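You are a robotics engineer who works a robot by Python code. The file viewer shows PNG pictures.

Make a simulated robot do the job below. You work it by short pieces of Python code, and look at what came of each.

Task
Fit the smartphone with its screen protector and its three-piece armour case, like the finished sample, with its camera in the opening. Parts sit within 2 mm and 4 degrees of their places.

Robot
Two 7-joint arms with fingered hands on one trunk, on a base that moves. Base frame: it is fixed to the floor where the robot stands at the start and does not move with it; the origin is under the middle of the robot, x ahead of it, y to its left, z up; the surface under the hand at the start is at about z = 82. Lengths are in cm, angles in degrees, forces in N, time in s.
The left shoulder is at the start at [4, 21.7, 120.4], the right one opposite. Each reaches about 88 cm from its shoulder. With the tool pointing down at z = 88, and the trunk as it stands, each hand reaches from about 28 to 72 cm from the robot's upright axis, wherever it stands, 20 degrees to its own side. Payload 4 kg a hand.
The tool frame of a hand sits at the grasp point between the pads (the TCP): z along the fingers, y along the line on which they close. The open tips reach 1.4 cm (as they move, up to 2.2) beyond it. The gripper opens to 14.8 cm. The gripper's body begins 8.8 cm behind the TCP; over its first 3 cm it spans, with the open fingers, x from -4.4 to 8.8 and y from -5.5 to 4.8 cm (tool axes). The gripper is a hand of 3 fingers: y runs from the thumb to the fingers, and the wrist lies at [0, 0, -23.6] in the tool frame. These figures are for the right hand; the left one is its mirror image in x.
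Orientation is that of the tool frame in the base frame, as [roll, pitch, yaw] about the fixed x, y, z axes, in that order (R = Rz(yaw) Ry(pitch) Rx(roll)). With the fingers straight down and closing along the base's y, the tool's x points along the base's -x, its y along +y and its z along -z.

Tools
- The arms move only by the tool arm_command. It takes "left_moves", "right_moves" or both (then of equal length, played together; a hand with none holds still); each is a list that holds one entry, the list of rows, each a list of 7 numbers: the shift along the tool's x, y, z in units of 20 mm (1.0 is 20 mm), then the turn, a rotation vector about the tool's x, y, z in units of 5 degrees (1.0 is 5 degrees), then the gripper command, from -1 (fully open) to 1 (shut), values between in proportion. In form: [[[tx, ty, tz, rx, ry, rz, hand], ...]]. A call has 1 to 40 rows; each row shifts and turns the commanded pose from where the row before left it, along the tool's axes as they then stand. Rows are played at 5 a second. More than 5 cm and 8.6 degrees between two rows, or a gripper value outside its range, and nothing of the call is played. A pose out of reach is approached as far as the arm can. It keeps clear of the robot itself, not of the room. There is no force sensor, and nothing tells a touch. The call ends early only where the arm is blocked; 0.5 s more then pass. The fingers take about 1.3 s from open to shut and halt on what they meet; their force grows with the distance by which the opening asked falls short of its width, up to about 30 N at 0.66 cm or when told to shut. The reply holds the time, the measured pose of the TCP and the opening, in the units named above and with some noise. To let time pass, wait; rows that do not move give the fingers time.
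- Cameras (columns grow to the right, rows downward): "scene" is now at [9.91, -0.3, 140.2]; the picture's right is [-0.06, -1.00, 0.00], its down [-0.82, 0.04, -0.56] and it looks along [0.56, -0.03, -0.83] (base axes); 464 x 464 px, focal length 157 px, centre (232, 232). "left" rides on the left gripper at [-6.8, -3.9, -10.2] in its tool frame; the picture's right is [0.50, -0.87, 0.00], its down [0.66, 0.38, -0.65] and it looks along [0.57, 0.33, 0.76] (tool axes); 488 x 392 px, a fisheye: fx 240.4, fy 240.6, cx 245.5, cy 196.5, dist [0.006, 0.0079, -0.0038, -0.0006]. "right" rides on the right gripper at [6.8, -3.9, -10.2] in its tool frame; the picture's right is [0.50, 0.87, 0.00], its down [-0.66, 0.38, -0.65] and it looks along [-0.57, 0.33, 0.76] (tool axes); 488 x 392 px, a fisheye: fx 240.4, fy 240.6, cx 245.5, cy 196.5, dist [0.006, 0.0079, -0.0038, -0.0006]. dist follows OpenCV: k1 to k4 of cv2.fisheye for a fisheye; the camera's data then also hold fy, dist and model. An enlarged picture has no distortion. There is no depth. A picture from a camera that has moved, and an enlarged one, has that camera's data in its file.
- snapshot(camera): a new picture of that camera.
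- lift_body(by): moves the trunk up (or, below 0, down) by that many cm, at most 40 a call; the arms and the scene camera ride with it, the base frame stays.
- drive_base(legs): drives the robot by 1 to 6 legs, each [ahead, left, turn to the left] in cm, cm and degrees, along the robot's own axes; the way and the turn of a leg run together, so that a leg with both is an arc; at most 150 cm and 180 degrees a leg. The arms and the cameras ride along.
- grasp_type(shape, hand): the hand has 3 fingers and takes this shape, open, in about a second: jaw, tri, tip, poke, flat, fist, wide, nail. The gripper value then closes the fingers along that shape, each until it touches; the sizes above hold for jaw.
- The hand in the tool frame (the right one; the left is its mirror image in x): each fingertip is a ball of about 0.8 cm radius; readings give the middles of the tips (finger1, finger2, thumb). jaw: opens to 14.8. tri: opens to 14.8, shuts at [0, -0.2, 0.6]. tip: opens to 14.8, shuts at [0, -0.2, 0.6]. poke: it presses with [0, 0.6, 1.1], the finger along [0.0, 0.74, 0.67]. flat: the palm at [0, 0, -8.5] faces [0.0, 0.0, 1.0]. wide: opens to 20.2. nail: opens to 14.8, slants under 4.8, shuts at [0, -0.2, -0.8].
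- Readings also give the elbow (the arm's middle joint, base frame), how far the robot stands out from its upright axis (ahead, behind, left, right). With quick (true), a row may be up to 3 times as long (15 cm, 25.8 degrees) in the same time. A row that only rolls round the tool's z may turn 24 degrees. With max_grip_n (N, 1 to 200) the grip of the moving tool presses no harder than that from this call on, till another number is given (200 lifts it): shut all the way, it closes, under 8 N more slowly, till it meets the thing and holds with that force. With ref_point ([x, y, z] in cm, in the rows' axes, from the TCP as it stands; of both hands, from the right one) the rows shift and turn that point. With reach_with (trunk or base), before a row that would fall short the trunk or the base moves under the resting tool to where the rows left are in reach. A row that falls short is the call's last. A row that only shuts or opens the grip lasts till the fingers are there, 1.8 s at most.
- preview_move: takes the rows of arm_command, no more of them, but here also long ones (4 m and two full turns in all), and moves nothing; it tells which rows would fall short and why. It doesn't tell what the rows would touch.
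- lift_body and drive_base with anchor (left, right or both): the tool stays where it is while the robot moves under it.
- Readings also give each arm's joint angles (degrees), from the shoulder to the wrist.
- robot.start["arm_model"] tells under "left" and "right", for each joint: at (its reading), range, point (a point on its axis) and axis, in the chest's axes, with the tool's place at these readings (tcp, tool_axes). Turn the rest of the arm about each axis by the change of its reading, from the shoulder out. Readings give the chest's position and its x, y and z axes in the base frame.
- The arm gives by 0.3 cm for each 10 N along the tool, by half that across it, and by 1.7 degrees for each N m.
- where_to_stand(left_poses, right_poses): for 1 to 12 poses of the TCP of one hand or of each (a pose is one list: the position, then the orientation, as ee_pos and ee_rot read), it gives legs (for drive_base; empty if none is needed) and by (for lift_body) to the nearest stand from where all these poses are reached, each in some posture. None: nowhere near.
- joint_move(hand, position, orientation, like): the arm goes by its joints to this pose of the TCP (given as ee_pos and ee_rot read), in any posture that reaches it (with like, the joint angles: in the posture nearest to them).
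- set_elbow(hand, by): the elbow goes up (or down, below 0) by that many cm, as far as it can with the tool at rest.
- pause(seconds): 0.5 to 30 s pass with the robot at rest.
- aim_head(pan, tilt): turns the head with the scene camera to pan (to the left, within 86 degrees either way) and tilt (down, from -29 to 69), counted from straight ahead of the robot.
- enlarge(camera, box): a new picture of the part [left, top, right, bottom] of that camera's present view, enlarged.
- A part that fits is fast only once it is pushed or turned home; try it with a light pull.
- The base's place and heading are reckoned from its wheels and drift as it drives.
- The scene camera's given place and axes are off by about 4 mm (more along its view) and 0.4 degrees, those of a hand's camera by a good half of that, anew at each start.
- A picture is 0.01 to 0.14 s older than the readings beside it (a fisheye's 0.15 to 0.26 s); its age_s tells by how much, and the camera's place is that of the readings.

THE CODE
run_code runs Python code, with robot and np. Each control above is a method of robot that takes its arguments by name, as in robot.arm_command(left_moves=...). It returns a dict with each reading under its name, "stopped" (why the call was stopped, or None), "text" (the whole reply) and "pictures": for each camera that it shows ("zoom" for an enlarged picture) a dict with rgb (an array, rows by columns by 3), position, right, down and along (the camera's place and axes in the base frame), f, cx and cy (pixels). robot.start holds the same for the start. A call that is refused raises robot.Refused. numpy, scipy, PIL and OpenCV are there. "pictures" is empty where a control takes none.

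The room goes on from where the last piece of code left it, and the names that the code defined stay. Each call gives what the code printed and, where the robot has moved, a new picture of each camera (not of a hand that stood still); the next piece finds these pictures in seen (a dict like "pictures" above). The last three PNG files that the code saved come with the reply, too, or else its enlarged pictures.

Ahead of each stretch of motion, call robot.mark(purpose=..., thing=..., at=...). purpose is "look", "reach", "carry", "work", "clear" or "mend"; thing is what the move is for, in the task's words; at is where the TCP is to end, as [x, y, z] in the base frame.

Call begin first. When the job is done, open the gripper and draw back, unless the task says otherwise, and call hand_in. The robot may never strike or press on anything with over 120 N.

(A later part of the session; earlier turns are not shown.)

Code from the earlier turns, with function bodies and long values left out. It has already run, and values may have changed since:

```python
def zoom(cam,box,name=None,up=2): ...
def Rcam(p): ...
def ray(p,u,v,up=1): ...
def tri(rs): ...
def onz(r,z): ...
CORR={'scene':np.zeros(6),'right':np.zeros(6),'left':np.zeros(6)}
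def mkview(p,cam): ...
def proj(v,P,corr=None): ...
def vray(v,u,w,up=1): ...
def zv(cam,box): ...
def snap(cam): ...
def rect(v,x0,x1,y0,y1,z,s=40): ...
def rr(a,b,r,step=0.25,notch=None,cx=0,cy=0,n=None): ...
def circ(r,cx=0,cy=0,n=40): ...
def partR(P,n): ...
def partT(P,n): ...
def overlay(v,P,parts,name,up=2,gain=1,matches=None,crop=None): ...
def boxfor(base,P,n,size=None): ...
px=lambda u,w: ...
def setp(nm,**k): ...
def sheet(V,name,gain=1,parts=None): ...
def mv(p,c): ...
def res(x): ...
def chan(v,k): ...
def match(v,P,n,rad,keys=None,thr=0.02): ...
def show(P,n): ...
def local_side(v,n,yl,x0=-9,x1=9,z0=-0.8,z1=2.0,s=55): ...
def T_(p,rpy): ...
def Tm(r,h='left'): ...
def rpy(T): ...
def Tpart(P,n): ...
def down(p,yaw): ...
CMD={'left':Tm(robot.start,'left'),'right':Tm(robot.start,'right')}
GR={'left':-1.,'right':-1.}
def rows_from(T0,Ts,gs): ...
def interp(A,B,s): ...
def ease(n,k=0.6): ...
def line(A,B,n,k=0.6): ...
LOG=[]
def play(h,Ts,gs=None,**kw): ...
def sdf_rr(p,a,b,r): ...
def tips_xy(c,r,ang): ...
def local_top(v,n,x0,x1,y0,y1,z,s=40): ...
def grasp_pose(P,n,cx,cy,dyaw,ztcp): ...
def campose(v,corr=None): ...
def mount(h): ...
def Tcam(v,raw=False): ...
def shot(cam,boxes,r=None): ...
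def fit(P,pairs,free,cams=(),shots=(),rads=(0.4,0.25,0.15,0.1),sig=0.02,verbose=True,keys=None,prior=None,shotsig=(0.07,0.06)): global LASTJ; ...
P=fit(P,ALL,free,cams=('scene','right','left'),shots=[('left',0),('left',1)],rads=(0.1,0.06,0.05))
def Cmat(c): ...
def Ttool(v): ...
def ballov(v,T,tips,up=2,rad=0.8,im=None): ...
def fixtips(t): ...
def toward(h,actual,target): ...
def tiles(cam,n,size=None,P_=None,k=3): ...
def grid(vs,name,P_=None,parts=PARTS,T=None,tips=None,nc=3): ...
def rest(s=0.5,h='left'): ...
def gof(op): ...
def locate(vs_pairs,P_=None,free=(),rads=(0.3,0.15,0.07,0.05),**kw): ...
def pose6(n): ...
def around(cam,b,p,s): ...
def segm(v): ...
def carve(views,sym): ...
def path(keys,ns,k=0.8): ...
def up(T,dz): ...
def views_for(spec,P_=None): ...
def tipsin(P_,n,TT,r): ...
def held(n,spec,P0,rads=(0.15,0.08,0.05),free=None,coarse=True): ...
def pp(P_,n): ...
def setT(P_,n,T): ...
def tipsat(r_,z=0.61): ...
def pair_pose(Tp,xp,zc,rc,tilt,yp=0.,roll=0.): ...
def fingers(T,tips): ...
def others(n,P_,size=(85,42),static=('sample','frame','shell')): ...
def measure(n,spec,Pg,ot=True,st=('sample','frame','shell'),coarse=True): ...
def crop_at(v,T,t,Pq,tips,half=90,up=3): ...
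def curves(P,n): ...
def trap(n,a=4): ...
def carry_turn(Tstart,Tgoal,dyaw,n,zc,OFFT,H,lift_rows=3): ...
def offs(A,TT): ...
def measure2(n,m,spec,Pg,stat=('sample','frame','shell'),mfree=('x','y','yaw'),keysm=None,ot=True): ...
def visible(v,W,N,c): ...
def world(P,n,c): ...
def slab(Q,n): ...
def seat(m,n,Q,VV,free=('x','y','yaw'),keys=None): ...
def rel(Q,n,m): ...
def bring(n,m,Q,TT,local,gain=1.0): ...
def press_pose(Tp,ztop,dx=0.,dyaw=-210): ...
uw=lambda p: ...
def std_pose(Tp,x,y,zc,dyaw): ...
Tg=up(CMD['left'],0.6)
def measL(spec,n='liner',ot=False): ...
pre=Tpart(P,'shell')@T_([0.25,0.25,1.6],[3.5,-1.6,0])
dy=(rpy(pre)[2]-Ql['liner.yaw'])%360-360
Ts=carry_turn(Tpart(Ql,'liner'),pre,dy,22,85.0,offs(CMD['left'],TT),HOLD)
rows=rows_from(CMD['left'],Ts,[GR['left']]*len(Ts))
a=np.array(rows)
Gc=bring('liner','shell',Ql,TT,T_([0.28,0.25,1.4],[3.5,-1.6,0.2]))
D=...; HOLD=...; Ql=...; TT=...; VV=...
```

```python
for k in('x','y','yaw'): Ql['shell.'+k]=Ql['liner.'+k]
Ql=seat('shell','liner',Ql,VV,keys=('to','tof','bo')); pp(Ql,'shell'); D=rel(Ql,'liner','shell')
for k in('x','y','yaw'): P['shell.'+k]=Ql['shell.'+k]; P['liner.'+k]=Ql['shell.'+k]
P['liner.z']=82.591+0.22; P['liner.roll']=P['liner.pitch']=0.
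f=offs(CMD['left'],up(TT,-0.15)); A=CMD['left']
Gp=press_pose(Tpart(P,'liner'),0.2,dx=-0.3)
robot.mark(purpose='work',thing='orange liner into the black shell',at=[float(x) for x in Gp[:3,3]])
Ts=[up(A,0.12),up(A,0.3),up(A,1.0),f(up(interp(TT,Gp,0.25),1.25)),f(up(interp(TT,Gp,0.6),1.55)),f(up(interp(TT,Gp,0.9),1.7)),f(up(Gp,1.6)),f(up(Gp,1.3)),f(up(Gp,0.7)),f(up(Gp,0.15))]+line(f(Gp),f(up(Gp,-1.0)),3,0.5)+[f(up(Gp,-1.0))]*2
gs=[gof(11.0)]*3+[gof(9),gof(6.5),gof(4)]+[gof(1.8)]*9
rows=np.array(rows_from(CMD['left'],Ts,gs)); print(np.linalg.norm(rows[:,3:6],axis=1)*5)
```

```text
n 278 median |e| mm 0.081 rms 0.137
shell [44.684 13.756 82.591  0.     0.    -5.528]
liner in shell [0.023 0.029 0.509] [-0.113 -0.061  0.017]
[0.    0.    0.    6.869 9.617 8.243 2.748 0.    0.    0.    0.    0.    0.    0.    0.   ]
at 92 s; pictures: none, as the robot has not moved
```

```python
def zset(T,z): T=T.copy(); T[2,3]=z; return T
mid=[f(zset(interp(TT,Gp,s),z)) for s,z in((0.08,85.9),(0.28,86.1),(0.53,86.1),(0.78,86.1),(0.95,86.0),(1,85.6),(1,85.0))]
Ts=[up(A,0.12),up(A,0.35),up(A,1.0)]+mid+[f(up(Gp,0.15))]+line(f(Gp),f(up(Gp,-1.0)),3,0.5)+[f(up(Gp,-1.0))]*2
gs=[gof(11.0)]*4+[gof(9),gof(6.5),gof(4)]+[gof(1.8)]*9
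r=play('left',Ts,gs)
V,pr=views_for(dict(phone=2,frame=1,glass=2)); locate(pr,rads=(0.35,0.2,0.1,0.06),shotsig=(0.1,0.3),verbose=False); TT=Ttool(V[0]); print(TT[:3,3],rpy(TT),'free',up(Gp,-1.0)[:3,3])
V2,pr2=views_for(dict(liner=3)); pr2+=others('liner',P,static=('sample','frame','glass')); VV=[p[0] for p in pr2]
Ql=fit(P,pr2,pose6('liner'),rads=(0.25,0.12,0.07,0.05)); Ql=seat('shell','liner',Ql,VV,keys=('to','tof','bo')); pp(Ql,'shell'); D=rel(Ql,'liner','shell'); print(tipsin(Ql,'liner',TT,r))
grid(VV,'a.png',P_=Ql,parts=[])
```

```text
stopped None t 95.8 | cmd [44.438 13.786 83.17 ] [-179.943   -0.052  144.503] | got [44.26, 13.53, 84.11] [-179.8, 0.5, 144.3] open 1.86 [[-0.91, 0.51, 0.25], [0.87, 0.53, 0.29], [0.01, -1.18, 0.31]]
[44.318 13.523 84.135] [-179.819    0.421  144.419] free [44.385 13.785 83.451]
n 418 median |e| mm 0.09 rms 0.244
n 323 median |e| mm 0.091 rms 0.245
shell [44.755 13.828 82.591  0.     0.    -5.519]
liner in shell [0.016 0.045 0.247] [0.114 0.219 0.155]
[[ 0.617 -0.408  1.056]
 [-0.91   0.505  0.995]
 [-1.028 -1.405  0.99 ]]
at 96 s; pictures: scene, left, a.png
```

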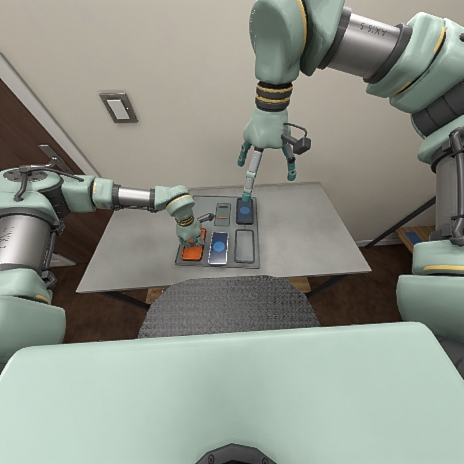

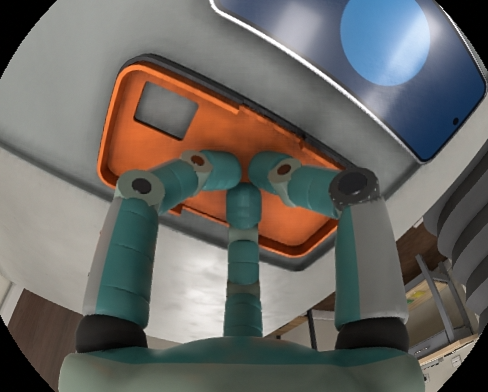

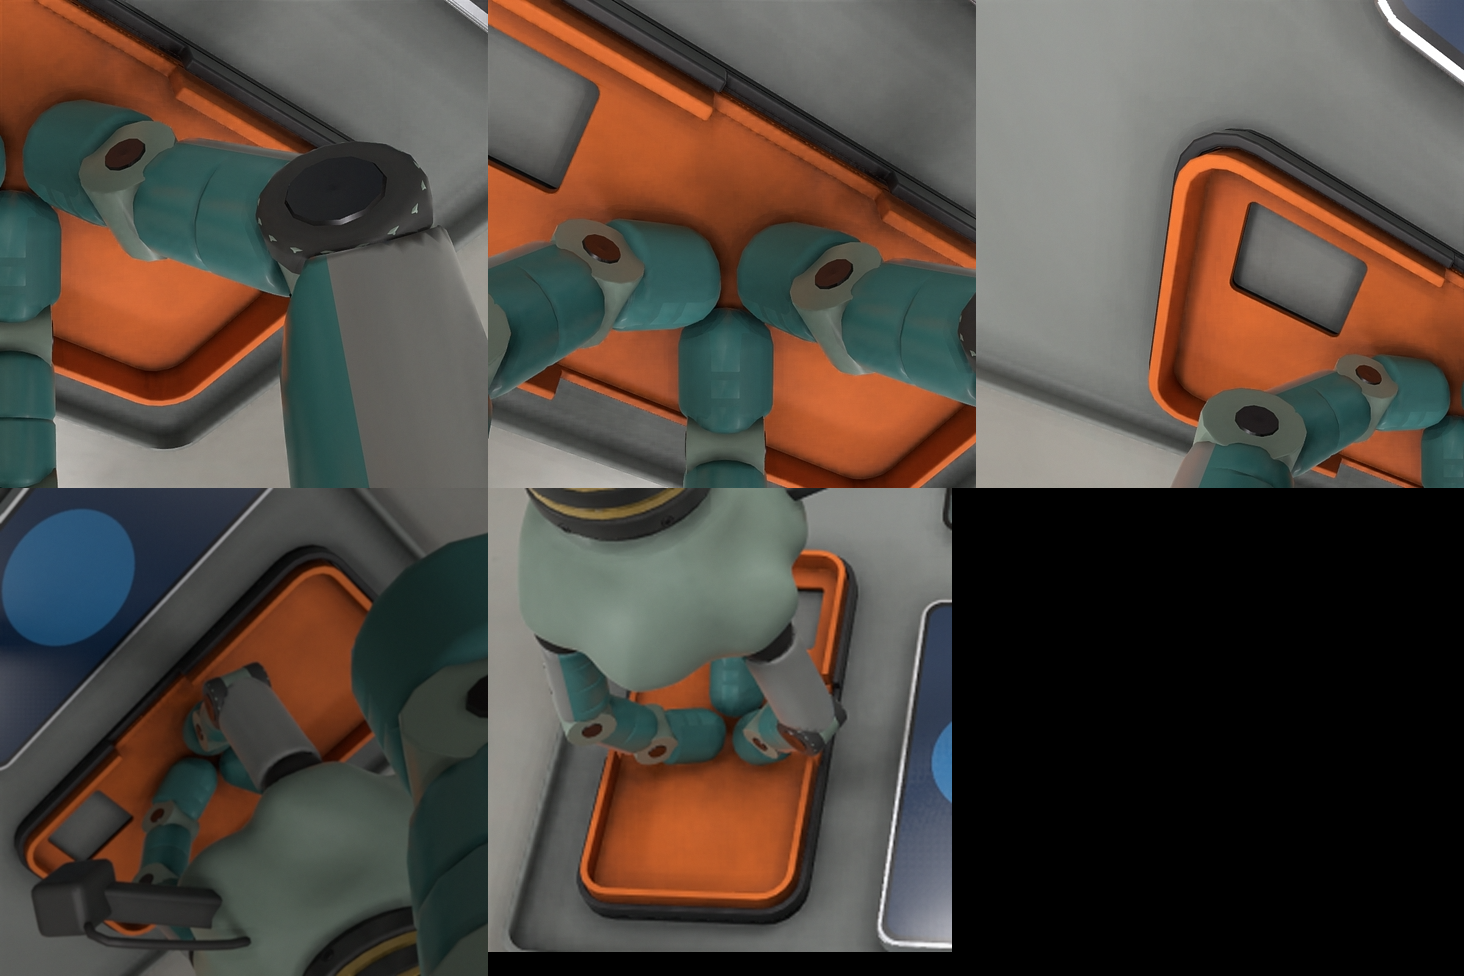

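```python
for k in('x','y','yaw'): P['shell.'+k]=Ql['shell.'+k]; P['liner.'+k]=Ql['liner.'+k]
P['liner.z']=82.591+0.24
FLIP=T_([0,0,0],[0,0,180])
G=pair_pose(Tpart(P,'phone')@FLIP,0.25,0.44,4.8,12.3); print(G[:3,3],rpy(G))
robot.mark(purpose='reach',thing='smartphone',at=[float(x) for x in G[:3,3]])
A=CMD['left']; H=f(up(G,1.45))
m1=f(up(Gp,1.4)); m2=f(zset(interp(Gp,G,0.12),86.9)); m3=f(zset(interp(Gp,G,0.88),87.1))
Ts=path([A,m1,m2,m3,H],13,k=0.5)+[H]*3
gs=[gof(1.8)]*4+list(np.linspace(gof(3),gof(8.9),5))+[gof(8.9)]*7
print(np.array([T[:3,3] for T in Ts[:7]]))
r=play('left',Ts,gs)
V,pr=views_for(dict(frame=2,liner=2,sample=1,glass=1)); locate(pr,rads=(0.4,0.25,0.12,0.06),shotsig=(0.1,0.3)); TT=Ttool(V[0]); print(TT[:3,3],rpy(TT),'goal',up(G,1.45)[:3,3],rpy(G))
V2,pr2=views_for(dict(phone=3)); Q=fit(P,pr2,['phone.x','phone.y','phone.yaw'],rads=(0.2,0.1,0.05)); pp(P,'phone'); pp(Q,'phone'); print(tipsin(Q,'phone',TT,r))
grid(V2+V[:3],'a.png',P_=Q)
```

```text
[44.298  3.252 84.806] [173.778  10.631 143.691]
[[44.438 13.786 83.944]
 [44.438 13.786 84.824]
 [44.437 13.781 85.637]
 [44.432 13.162 86.379]
 [44.424 12.132 86.647]
 [44.413 10.807 86.713]
 [44.4    9.217 86.761]]
stopped None t 99.2 | cmd [44.35   3.253 85.974] [173.837  10.58  143.732] | got [44.26, 3.27, 86.12] [173.9, 10.4, 143.9] open 8.88 [[-4.53, 2.56, 0.58], [4.5, 2.64, 0.64], [0.0, -5.21, 0.67]]
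n 701 median |e| mm 0.089 rms 0.144
[44.277  3.371 86.239] [173.829  10.483 143.934] goal [44.298  3.252 86.256] [173.778  10.631 143.691]
n 306 median |e| mm 0.054 rms 0.119
phone [ 41.846   3.498  83.258   0.      0.    174.271]
phone [ 41.859   3.494  83.258   0.      0.    174.038]
[[-7.627 -0.123  3.509]
 [ 0.003 -4.646  1.816]
 [-0.049  4.402  1.775]]
at 99 s; pictures: scene, left, a.png
```

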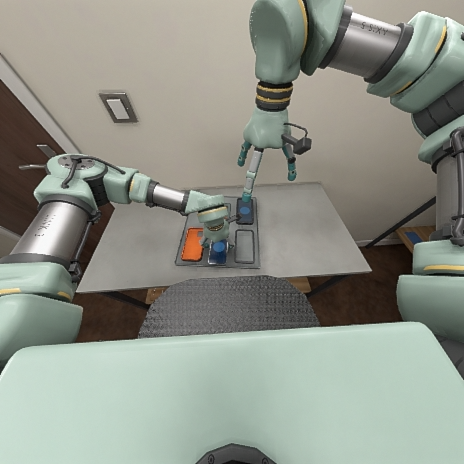

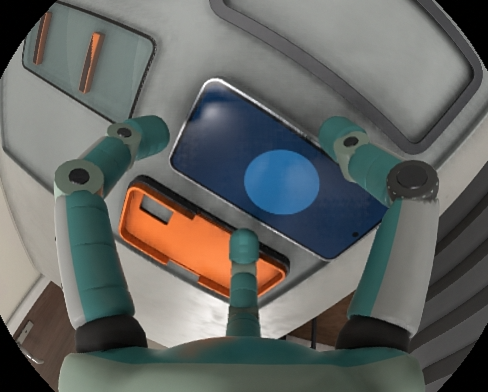

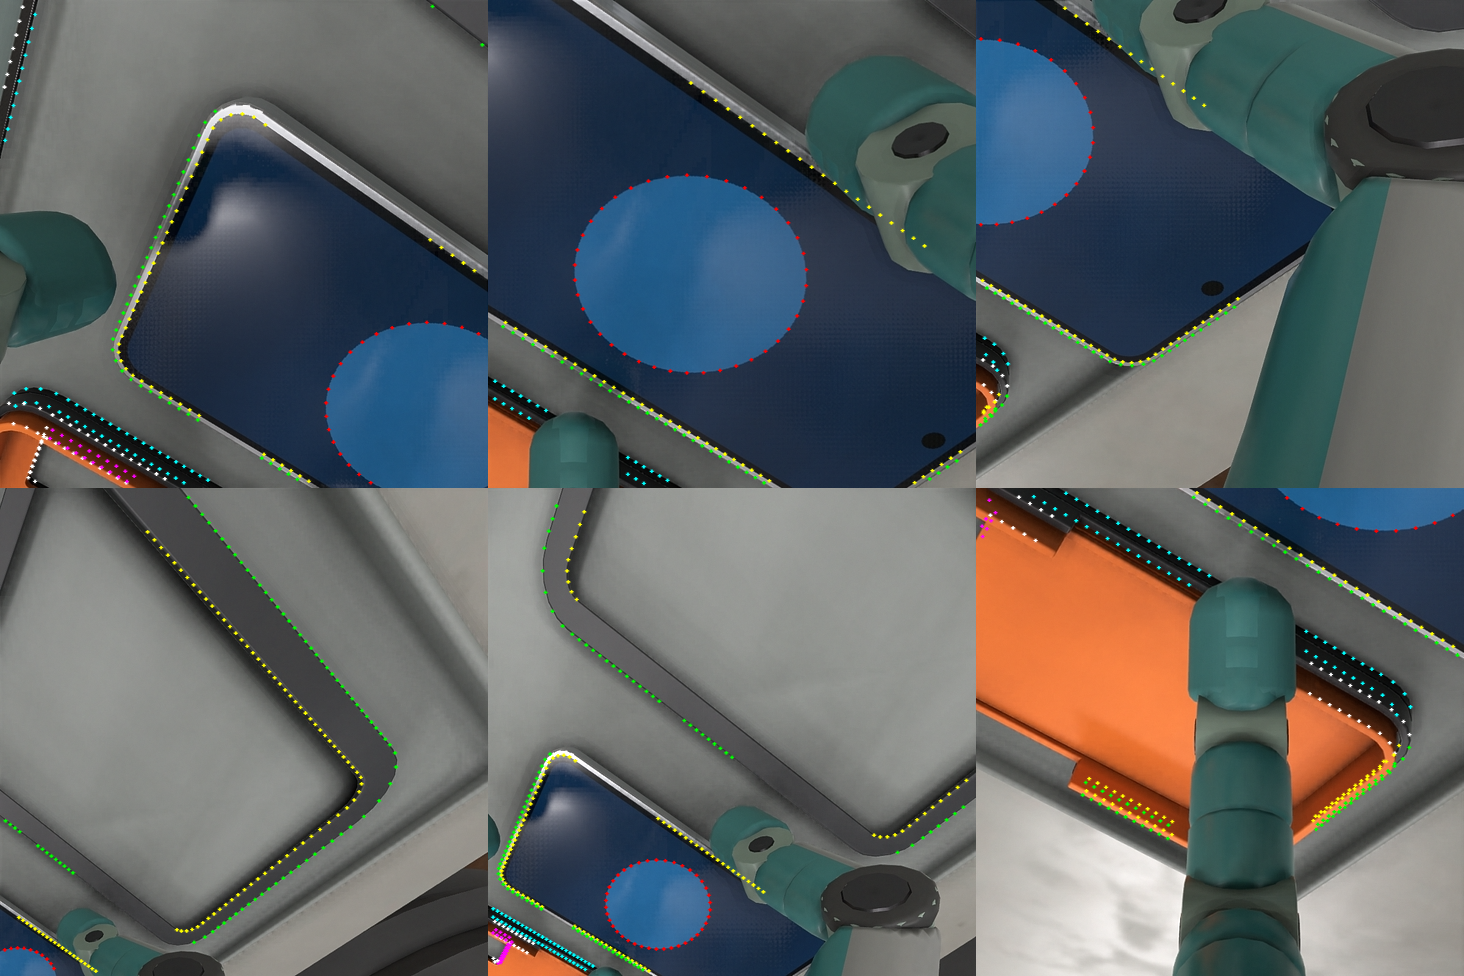

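```python
import inspect
g=globals()
print({k:(round(float(v),3) if np.isscalar(v) else v) for k,v in P.items()})
print({k:(round(float(v),3) if np.isscalar(v) else v) for k,v in Q.items() if k.startswith('phone')})
print(CMD, GR, CORR)
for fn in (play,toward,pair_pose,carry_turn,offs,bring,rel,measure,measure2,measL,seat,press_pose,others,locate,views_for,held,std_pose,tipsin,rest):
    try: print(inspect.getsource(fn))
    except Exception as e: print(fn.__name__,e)
```

```text
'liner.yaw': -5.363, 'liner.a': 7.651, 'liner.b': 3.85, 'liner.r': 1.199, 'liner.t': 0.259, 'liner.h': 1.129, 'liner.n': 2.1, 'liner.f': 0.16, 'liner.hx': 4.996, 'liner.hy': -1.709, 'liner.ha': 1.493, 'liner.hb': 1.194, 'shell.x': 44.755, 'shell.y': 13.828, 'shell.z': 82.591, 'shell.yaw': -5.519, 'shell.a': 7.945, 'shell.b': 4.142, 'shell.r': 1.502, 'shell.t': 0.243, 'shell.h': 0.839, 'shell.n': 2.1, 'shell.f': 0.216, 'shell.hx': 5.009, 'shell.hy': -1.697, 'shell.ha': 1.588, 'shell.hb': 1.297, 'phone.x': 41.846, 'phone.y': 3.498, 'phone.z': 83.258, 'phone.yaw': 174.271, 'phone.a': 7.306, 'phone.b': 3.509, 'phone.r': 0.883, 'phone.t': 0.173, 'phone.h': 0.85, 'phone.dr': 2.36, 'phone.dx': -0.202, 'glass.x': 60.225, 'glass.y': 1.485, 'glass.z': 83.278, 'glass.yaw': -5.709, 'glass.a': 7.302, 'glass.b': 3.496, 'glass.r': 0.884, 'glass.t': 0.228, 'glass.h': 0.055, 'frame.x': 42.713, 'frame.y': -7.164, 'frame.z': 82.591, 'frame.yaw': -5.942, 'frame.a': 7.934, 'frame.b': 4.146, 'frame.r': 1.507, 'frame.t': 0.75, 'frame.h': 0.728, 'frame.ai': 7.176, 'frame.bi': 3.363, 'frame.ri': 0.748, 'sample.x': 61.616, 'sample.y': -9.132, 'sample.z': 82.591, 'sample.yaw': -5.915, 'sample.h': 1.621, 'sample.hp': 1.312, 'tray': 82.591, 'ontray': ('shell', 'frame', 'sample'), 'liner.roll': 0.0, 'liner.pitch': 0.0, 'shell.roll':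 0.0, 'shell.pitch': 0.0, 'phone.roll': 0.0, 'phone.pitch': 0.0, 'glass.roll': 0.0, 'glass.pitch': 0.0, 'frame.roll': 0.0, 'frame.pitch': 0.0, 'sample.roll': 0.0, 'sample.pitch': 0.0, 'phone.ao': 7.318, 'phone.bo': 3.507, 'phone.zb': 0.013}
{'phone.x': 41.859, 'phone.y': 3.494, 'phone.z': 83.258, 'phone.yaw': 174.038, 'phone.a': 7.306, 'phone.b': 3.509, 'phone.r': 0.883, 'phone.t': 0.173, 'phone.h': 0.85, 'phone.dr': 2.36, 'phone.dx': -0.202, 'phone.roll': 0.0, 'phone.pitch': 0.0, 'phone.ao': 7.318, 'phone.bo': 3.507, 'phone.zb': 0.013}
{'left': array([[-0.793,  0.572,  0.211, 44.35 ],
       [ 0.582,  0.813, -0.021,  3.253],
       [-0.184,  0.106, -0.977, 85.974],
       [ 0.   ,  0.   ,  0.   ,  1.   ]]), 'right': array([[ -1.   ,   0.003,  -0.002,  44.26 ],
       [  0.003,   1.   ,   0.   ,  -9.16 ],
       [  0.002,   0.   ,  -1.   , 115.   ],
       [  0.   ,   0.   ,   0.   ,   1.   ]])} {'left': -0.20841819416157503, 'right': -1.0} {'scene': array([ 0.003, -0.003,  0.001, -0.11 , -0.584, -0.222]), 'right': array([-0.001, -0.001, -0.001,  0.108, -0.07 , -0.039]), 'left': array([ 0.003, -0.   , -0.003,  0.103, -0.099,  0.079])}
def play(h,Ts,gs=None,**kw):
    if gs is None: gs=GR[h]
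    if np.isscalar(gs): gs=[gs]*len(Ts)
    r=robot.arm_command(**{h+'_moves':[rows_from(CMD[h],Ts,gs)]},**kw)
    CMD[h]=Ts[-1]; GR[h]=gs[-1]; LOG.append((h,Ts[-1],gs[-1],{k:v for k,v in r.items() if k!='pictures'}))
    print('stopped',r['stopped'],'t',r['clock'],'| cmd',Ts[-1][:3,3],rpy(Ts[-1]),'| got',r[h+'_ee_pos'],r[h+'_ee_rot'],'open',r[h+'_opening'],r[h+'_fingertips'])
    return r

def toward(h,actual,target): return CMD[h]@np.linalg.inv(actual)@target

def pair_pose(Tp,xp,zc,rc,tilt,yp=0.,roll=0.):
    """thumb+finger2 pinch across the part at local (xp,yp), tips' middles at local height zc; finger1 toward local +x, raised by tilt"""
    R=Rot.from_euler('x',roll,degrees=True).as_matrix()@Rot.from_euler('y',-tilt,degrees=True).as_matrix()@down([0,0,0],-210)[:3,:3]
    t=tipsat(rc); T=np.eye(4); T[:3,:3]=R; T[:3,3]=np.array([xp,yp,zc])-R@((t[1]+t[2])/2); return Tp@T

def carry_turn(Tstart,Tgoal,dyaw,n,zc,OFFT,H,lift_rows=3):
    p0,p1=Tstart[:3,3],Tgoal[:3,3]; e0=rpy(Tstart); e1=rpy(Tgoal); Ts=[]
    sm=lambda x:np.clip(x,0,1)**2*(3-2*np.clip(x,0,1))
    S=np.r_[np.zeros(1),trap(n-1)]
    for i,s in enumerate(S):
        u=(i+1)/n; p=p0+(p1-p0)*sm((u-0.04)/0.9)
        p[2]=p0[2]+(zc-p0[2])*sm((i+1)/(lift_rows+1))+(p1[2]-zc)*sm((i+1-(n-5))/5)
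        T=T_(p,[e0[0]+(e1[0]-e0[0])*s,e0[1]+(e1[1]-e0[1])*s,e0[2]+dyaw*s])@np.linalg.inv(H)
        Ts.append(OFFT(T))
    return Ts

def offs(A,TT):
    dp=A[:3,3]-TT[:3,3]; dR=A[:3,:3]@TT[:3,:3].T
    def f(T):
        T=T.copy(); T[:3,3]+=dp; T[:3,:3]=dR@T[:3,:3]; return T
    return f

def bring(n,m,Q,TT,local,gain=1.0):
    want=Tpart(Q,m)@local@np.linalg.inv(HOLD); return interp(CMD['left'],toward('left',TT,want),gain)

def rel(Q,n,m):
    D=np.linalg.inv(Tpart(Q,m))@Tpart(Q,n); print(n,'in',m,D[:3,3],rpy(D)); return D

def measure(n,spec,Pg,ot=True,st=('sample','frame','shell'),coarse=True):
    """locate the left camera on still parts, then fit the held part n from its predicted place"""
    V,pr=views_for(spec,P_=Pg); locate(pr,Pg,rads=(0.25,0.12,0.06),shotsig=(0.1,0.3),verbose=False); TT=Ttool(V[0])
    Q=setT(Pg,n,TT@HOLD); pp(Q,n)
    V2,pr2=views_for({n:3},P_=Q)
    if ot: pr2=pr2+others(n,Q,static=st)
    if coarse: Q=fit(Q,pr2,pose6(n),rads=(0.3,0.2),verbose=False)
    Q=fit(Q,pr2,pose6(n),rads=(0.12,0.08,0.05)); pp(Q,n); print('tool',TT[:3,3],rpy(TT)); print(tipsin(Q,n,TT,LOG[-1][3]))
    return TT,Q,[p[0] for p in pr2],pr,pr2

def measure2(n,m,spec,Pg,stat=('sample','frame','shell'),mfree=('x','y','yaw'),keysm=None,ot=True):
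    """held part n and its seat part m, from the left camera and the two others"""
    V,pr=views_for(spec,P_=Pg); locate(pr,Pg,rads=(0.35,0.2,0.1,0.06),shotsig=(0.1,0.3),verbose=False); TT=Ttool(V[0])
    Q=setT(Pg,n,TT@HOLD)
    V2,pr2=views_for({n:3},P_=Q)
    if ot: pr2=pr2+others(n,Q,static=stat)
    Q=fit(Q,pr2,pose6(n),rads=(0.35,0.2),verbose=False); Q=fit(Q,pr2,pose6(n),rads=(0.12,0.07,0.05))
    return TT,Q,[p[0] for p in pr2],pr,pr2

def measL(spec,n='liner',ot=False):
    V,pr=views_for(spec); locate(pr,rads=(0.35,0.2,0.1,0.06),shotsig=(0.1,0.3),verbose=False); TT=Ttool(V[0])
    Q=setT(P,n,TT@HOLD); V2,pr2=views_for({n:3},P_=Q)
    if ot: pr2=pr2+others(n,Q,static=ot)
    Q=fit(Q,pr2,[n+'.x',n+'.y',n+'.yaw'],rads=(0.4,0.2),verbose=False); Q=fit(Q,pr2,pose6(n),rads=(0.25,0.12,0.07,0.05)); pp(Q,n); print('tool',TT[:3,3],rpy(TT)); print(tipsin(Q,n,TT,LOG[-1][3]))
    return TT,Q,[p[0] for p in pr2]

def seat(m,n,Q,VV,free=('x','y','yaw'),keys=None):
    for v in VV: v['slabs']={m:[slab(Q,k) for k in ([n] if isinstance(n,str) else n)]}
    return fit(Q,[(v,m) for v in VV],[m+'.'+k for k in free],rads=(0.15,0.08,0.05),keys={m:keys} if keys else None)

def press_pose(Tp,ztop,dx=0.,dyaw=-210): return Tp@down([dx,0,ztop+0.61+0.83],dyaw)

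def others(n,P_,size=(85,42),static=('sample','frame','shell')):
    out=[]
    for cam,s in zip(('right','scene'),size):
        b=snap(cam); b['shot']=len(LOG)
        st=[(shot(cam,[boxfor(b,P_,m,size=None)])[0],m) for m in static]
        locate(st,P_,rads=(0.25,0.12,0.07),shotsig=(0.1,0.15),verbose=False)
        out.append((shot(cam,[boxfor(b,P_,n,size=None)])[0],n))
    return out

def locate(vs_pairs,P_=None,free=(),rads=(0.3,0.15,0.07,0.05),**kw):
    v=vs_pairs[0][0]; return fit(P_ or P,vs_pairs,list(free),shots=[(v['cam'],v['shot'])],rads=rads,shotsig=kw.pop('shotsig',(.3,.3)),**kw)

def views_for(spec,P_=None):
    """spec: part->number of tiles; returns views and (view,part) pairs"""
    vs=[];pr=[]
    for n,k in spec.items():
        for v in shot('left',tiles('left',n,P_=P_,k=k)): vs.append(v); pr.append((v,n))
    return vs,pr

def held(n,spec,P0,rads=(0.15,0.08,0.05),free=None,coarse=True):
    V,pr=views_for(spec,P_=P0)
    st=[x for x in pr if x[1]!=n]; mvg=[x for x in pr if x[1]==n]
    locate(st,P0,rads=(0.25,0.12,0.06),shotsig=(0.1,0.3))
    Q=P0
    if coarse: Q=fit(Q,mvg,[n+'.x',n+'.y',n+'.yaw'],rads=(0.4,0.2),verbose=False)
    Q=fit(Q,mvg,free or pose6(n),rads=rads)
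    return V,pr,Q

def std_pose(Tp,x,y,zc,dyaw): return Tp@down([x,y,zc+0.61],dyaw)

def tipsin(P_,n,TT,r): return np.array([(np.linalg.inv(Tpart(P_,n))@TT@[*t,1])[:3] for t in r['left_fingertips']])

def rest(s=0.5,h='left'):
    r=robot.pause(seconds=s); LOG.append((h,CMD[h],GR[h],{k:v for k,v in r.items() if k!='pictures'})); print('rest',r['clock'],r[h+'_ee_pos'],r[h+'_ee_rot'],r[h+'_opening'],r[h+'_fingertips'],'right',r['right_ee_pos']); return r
at 99 s; pictures: none, as the robot has not moved
```

```python
from PIL import Image
ims=[]
for c in ('scene','left','right'):
    r=robot.snapshot(camera=c); ims.append(r['pictures'][c]['rgb'])
z=robot.enlarge(camera='scene',box=[150,170,310,330]); 
Image.fromarray(list(z['pictures'].values())[0]['rgb']).save('a.png')
Image.fromarray(ims[1]).resize((976,784)).save('b.png'); Image.fromarray(ims[2]).resize((976,784)).save('c.png')
for e in LOG[-12:]:
    print(e[0],e[1][:3,3],rpy(e[1]),round(e[2],3),e[3]['clock'],e[3]['left_opening'])
```

```text
left [39.414  3.869 84.773] [175.133   7.684 -35.738] 0.022 71.1 7.3
left [39.414  3.869 85.073] [175.133   7.684 -35.738] -0.208 72.7 9.01
left [60.843 10.474 85.532] [179.825  -0.057   3.343] -0.521 75.8 11.06
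left [60.888 10.45  83.898] [179.914  -0.068   3.499] -0.521 77.3 11.06
left [60.768 10.45  83.798] [179.914  -0.068   3.499] -0.317 79.7 9.8
left [60.768 10.45  83.798] [179.914  -0.068   3.499] -0.317 80.5 9.92
left [60.768 10.45  84.398] [179.914  -0.068   3.499] -0.317 81.6 9.85
left [47.501 15.464 85.609] [176.44    1.316 172.269] -0.317 87.4 9.86
left [47.856 15.421 85.302] [176.386   1.224 172.217] -0.317 88.5 9.86
left [47.281 15.231 84.047] [-179.77    -0.527  171.975] -0.317 92.0 9.77
left [44.438 13.786 83.17 ] [-179.943   -0.052  144.503] 0.756 95.8 1.86
left [44.35   3.253 85.974] [173.837  10.58  143.732] -0.208 99.2 8.88
at 99 s; pictures: a.png, b.png, c.png
```

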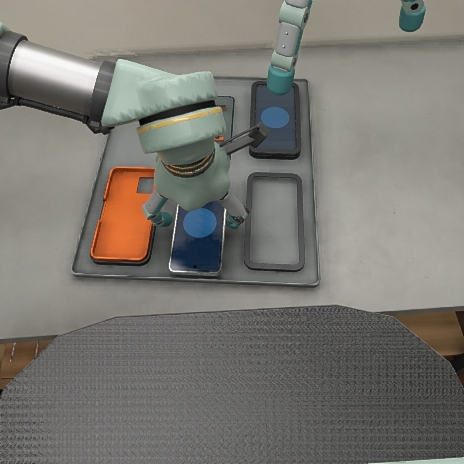

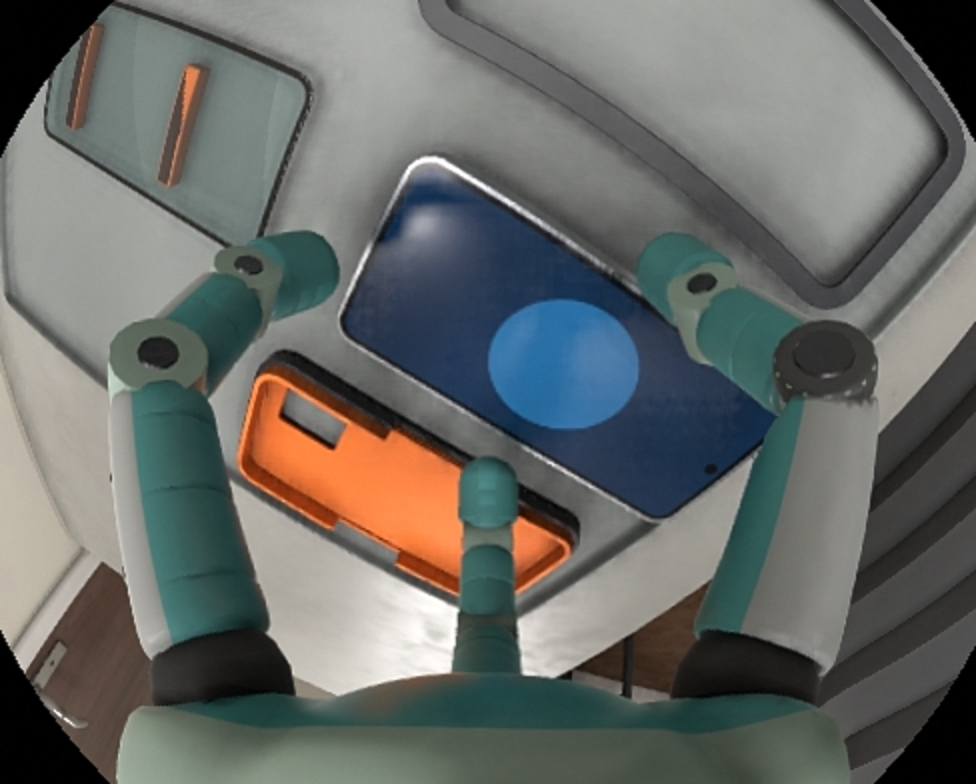

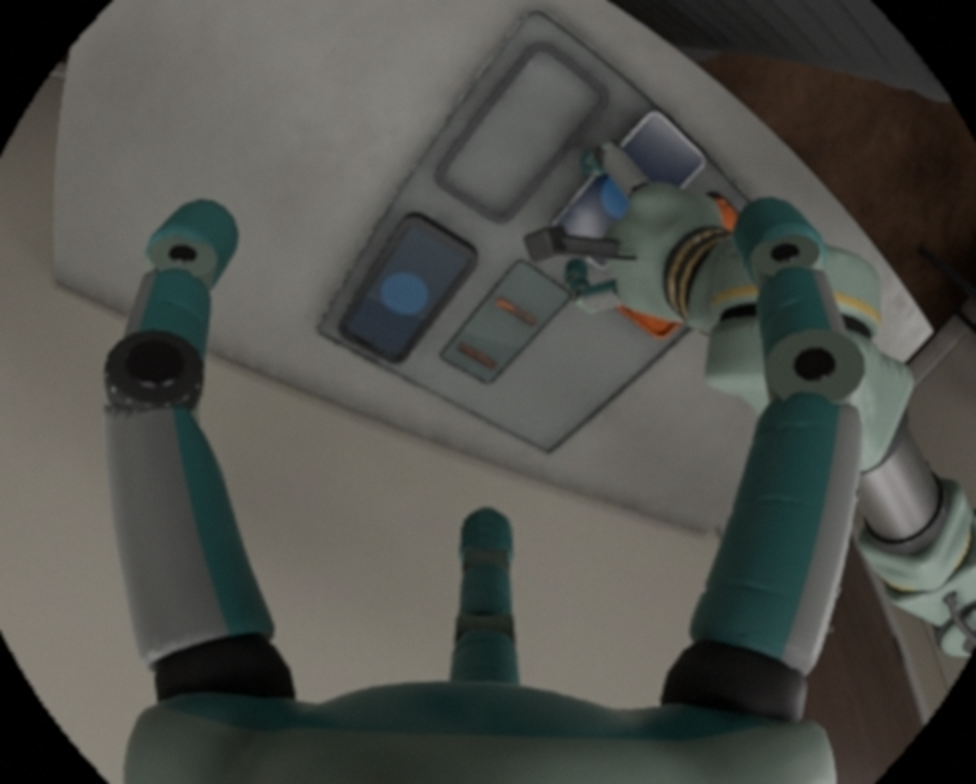

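```python
np.set_printoptions(precision=3,suppress=True,linewidth=200)
for i,e in enumerate(LOG):
    print(i,e[1][:3,3],rpy(e[1]),round(e[2],3),e[3]['clock'],e[3]['left_opening'],e[3]['left_ee_pos'])
print(FLIP); print(HOLD)
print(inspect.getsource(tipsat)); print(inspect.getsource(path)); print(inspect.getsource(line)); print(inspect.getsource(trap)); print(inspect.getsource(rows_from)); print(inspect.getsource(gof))
print(LOG[-1][3])
```

```text
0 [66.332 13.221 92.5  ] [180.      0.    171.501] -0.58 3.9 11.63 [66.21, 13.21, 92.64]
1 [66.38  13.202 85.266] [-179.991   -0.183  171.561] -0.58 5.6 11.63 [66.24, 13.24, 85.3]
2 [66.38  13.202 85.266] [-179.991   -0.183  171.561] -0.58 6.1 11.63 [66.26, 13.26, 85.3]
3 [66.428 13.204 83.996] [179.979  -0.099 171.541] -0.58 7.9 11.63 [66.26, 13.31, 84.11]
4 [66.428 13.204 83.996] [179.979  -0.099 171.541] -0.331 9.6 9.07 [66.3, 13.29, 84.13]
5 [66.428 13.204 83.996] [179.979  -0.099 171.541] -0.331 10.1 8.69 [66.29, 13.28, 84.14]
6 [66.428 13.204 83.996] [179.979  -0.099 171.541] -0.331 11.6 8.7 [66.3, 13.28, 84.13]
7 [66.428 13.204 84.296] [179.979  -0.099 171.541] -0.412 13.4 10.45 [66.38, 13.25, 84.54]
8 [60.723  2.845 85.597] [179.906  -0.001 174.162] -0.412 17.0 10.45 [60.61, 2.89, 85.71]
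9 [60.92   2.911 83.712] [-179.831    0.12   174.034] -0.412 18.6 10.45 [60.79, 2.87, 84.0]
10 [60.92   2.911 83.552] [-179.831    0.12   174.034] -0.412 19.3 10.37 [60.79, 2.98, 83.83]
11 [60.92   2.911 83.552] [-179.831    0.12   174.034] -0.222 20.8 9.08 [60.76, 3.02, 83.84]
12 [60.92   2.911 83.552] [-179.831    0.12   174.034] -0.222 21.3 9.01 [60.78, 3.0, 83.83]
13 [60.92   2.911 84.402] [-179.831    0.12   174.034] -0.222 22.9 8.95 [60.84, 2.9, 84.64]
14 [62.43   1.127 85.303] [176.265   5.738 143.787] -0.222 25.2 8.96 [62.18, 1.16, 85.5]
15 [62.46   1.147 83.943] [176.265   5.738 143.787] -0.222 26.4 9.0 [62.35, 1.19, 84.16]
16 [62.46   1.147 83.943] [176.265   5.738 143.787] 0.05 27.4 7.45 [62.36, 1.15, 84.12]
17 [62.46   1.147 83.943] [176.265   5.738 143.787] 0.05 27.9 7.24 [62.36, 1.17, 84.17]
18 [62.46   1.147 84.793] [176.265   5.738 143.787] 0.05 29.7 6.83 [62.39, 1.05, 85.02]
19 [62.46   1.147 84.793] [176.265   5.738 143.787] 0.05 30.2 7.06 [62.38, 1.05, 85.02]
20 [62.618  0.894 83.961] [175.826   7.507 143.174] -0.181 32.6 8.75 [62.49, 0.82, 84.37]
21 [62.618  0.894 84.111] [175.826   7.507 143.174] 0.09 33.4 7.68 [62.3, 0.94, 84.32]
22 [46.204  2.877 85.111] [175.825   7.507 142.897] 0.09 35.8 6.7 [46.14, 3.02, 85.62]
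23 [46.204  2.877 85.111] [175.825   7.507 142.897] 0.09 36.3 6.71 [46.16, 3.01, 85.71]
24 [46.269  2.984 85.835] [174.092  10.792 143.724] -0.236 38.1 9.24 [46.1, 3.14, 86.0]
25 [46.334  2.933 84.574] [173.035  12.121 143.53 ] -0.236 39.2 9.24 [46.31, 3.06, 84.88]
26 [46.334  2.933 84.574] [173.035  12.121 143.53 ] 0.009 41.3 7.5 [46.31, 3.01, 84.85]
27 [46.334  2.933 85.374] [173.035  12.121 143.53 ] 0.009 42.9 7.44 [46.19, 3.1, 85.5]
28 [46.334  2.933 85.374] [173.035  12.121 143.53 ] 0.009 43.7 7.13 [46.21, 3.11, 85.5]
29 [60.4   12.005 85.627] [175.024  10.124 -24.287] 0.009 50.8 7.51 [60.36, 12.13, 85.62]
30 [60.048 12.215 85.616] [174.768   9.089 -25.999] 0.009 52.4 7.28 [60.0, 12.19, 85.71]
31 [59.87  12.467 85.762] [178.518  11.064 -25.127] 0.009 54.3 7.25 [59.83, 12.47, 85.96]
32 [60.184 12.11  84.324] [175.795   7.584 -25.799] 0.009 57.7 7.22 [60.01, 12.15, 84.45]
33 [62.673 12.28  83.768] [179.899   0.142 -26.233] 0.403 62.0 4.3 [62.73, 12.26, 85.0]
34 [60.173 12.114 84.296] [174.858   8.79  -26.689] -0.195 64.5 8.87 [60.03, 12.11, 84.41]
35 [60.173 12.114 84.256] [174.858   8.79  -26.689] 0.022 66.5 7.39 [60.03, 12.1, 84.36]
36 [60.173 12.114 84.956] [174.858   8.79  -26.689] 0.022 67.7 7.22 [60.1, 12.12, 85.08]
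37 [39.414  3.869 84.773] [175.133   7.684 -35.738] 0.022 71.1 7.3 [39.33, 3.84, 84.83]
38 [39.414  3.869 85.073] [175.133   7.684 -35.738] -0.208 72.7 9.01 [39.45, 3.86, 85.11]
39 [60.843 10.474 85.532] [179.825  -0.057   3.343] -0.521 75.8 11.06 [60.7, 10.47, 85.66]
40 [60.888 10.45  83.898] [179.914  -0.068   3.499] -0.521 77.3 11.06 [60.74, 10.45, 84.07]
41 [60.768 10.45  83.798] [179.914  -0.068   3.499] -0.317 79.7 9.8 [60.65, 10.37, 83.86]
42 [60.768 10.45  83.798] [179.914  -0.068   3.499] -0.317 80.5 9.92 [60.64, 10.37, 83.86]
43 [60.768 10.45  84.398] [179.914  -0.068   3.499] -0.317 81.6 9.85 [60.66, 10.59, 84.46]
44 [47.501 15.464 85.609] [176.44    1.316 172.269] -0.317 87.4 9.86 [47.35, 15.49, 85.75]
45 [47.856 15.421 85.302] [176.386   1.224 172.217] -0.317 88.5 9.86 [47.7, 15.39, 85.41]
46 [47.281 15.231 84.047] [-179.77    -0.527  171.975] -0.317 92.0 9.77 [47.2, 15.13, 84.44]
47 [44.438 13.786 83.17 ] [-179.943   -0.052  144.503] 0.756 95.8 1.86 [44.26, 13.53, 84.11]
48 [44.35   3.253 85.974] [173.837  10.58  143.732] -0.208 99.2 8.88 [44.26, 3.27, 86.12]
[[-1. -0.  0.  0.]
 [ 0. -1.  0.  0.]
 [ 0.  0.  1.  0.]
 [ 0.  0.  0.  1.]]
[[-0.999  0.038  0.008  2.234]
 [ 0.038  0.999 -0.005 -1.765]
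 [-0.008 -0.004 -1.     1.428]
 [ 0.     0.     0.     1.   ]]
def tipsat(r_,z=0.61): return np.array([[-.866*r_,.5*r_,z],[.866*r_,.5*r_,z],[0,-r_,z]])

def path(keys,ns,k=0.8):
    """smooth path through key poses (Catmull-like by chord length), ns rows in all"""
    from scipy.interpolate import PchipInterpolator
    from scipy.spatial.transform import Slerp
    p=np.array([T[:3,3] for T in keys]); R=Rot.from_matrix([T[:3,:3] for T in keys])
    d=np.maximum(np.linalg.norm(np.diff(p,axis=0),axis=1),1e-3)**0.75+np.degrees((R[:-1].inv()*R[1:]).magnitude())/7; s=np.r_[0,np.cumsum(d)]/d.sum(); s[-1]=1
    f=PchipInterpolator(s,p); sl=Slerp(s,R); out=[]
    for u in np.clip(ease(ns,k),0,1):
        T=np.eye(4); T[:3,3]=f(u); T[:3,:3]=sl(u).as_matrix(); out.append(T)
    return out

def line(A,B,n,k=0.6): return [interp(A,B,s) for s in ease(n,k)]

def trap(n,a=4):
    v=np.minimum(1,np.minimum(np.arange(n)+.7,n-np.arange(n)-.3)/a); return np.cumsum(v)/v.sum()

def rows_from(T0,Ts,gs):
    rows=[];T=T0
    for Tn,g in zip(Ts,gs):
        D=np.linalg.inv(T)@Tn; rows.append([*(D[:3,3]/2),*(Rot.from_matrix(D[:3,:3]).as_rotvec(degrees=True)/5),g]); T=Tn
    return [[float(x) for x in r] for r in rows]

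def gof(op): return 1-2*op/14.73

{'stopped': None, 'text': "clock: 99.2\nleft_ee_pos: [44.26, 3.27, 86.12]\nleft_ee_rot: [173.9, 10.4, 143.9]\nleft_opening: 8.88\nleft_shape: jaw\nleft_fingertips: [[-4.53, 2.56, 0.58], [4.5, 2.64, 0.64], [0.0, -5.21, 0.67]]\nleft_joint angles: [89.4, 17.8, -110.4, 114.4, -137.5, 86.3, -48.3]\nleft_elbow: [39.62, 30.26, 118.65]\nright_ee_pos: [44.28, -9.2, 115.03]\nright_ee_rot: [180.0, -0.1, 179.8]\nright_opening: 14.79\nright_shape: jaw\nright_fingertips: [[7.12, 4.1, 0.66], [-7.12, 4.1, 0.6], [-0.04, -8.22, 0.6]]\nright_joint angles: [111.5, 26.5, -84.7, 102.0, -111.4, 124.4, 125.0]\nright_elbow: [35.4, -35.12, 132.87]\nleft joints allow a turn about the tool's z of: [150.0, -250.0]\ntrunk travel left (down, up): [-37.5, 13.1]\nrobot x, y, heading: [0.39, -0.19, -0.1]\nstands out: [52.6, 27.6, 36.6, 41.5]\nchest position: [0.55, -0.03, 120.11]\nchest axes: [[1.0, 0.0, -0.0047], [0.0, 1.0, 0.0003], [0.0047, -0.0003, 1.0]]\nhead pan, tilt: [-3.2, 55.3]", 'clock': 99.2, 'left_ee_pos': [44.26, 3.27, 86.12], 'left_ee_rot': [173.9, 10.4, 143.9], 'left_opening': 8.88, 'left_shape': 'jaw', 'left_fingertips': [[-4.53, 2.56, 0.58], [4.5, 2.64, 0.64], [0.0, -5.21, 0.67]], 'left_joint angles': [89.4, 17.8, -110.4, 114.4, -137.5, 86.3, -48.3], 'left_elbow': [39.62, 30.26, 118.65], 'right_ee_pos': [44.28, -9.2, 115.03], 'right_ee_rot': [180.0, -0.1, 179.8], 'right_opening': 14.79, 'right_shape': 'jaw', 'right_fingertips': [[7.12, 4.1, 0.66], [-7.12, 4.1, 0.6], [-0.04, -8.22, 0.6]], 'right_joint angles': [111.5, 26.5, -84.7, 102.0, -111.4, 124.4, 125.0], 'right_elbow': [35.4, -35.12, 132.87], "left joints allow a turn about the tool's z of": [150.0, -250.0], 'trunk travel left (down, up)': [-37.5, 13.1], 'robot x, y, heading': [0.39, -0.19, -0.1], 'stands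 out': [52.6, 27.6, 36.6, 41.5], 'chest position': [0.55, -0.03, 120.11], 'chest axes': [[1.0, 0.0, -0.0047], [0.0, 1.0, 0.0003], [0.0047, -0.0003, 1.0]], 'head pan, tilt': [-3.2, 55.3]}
at 99 s; pictures: none, as the robot has not moved
```

```python
for k in ('x','y','yaw'): P['phone.'+k]=Q['phone.'+k]
G=pair_pose(Tpart(P,'phone')@FLIP,0.25,0.44,4.8,12.3)
print(TT[:3,3],rpy(TT),G[:3,3],rpy(G))
robot.mark(purpose='reach',thing='smartphone',at=[float(x) for x in G[:3,3]])
A=toward('left',TT,G)
r=play('left',line(CMD['left'],A,3)+[A,A])
V,pr=views_for(dict(phone=3,frame=2,glass=1,liner=2)); locate(pr,rads=(0.35,0.2,0.1,0.06),shotsig=(0.1,0.3),verbose=False); TT=Ttool(V[0])
print('tool',TT[:3,3],rpy(TT)); print(tipsin(P,'phone',TT,LOG[-1][3]))
grid(V,'a.png',P,T=TT,tips=LOG[-1][3]['left_fingertips'])
```

```text
[44.277  3.371 86.239] [173.829  10.483 143.934] [44.31   3.238 84.806] [173.778  10.631 143.459]
stopped None t 100.3 | cmd [44.385  3.118 84.541] [173.785  10.729 143.257] | got [44.4, 3.15, 84.76] [173.7, 10.9, 143.5] open 8.88 [[-4.53, 2.56, 0.58], [4.5, 2.64, 0.64], [0.0, -5.21, 0.67]]
tool [44.298  3.209 84.901] [173.585  10.8   143.356]
[[-7.66   0.085  2.207]
 [-0.084 -4.511  0.465]
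 [-0.053  4.537  0.417]]
at 100 s; pictures: scene, left, a.png
```

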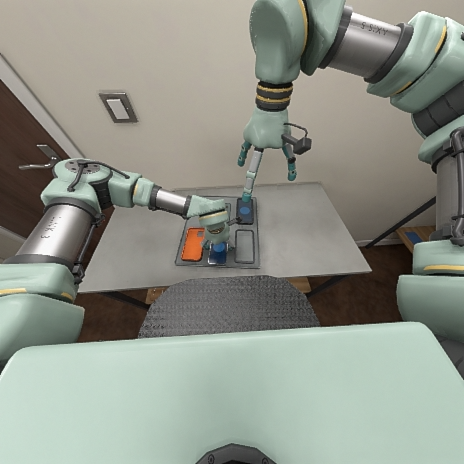

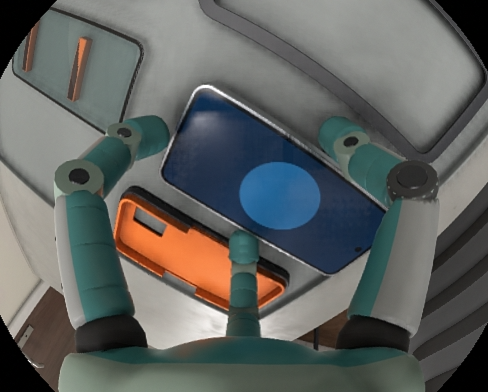

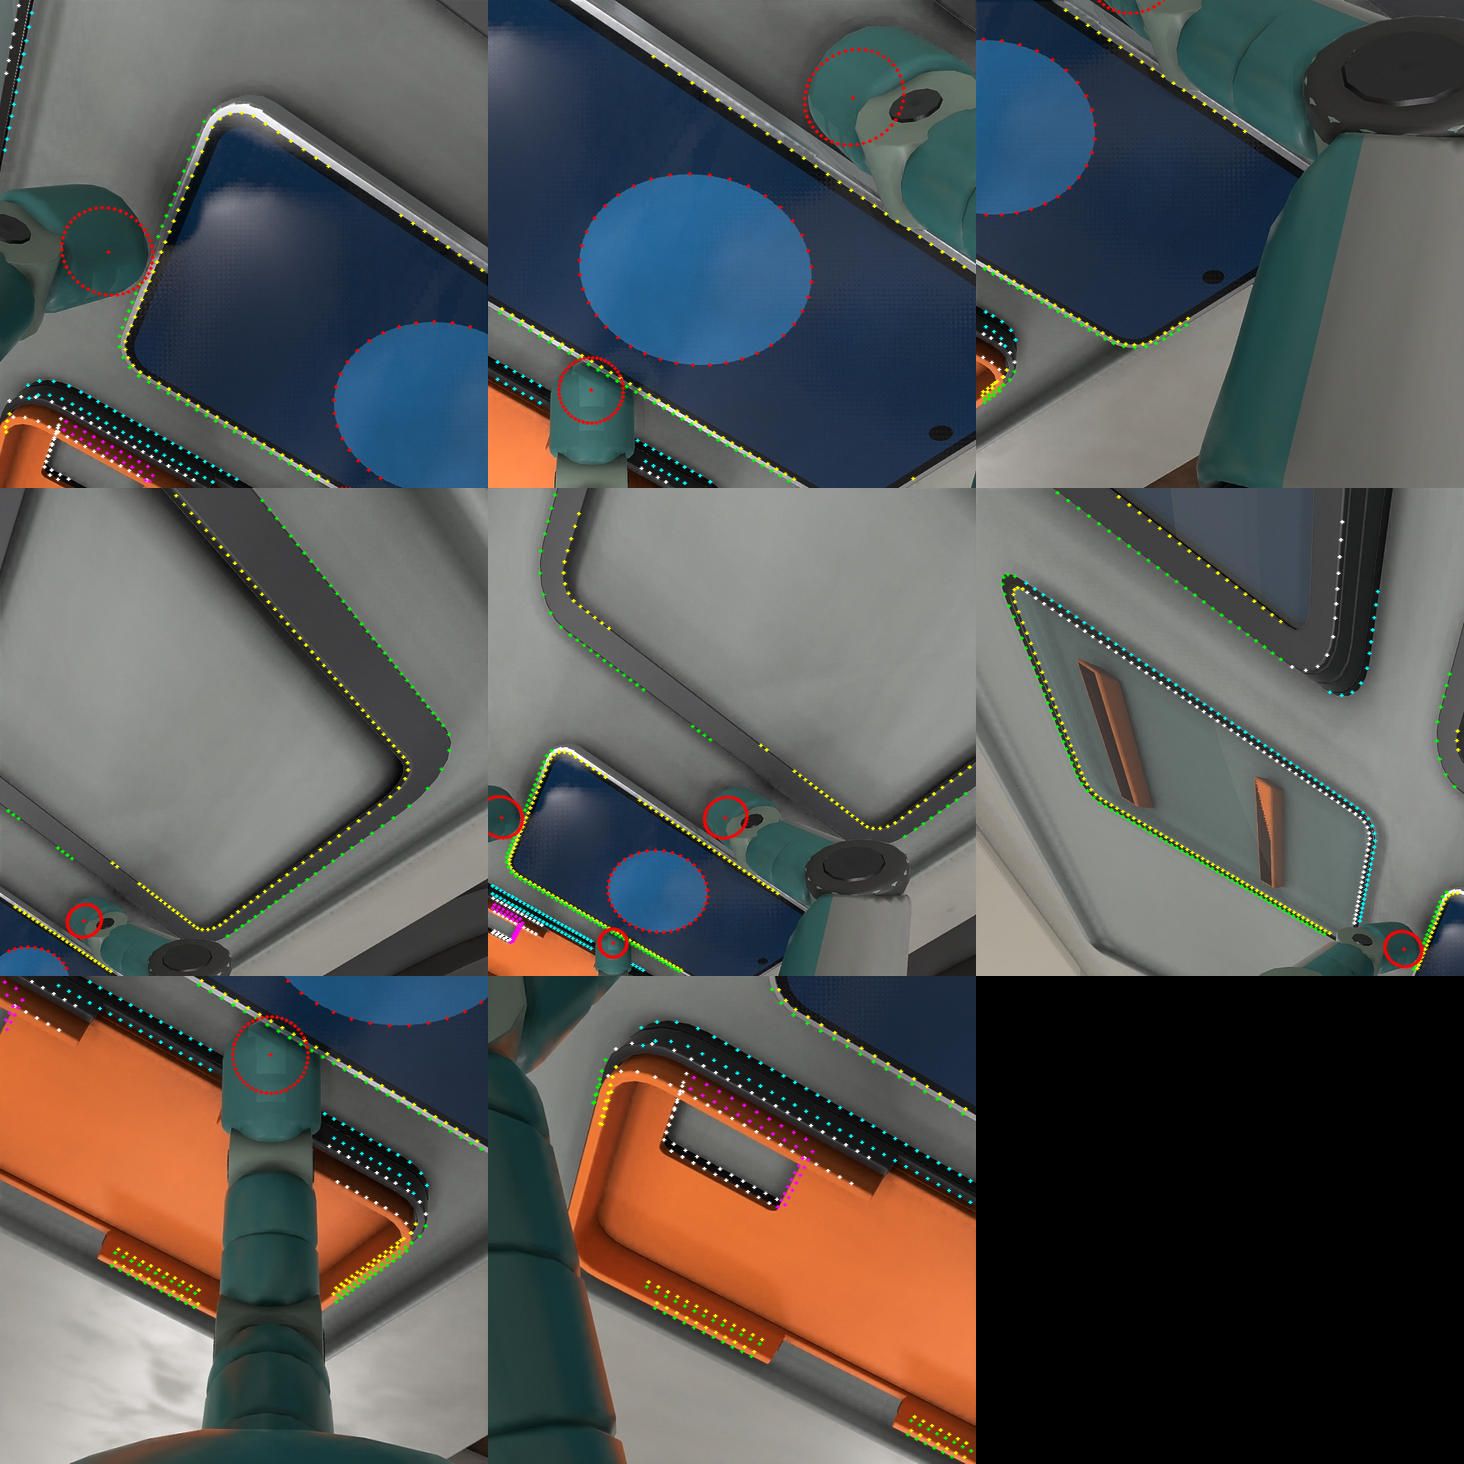

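```python
A=CMD['left']
r=play('left',[A]*6,gof(7.3),max_grip_n=6)
V,pr=views_for(dict(frame=2,glass=1,liner=2,sample=1)); locate(pr,rads=(0.35,0.2,0.1,0.06),shotsig=(0.1,0.3),verbose=False); TT=Ttool(V[0])
V2,pr2=views_for(dict(phone=3)); Q=fit(P,pr2,pose6('phone'),rads=(0.25,0.12,0.07,0.05)); pp(Q,'phone')
print('tool',TT[:3,3],rpy(TT)); print(tipsin(Q,'phone',TT,LOG[-1][3]))
HOLD=np.linalg.inv(TT)@Tpart(Q,'phone')
grid(V2,'a.png',Q,T=TT,tips=LOG[-1][3]['left_fingertips'])
```

```text
stopped None t 102.6 | cmd [44.385  3.118 84.541] [173.785  10.729 143.257] | got [44.43, 3.17, 84.73] [173.5, 10.8, 143.4] open 7.37 [[-3.22, 1.97, 0.47], [4.14, 2.51, 0.59], [-0.01, -4.71, 0.53]]
n 292 median |e| mm 0.056 rms 0.099
phone [ 42.027   3.485  83.24    0.108   0.07  172.915]
tool [44.343  3.24  84.736] [173.544  10.903 143.332]
[[-6.113 -0.203  1.857]
 [-0.108 -4.247  0.422]
 [-0.23   4.08   0.453]]
at 103 s; pictures: scene, left, a.png
```

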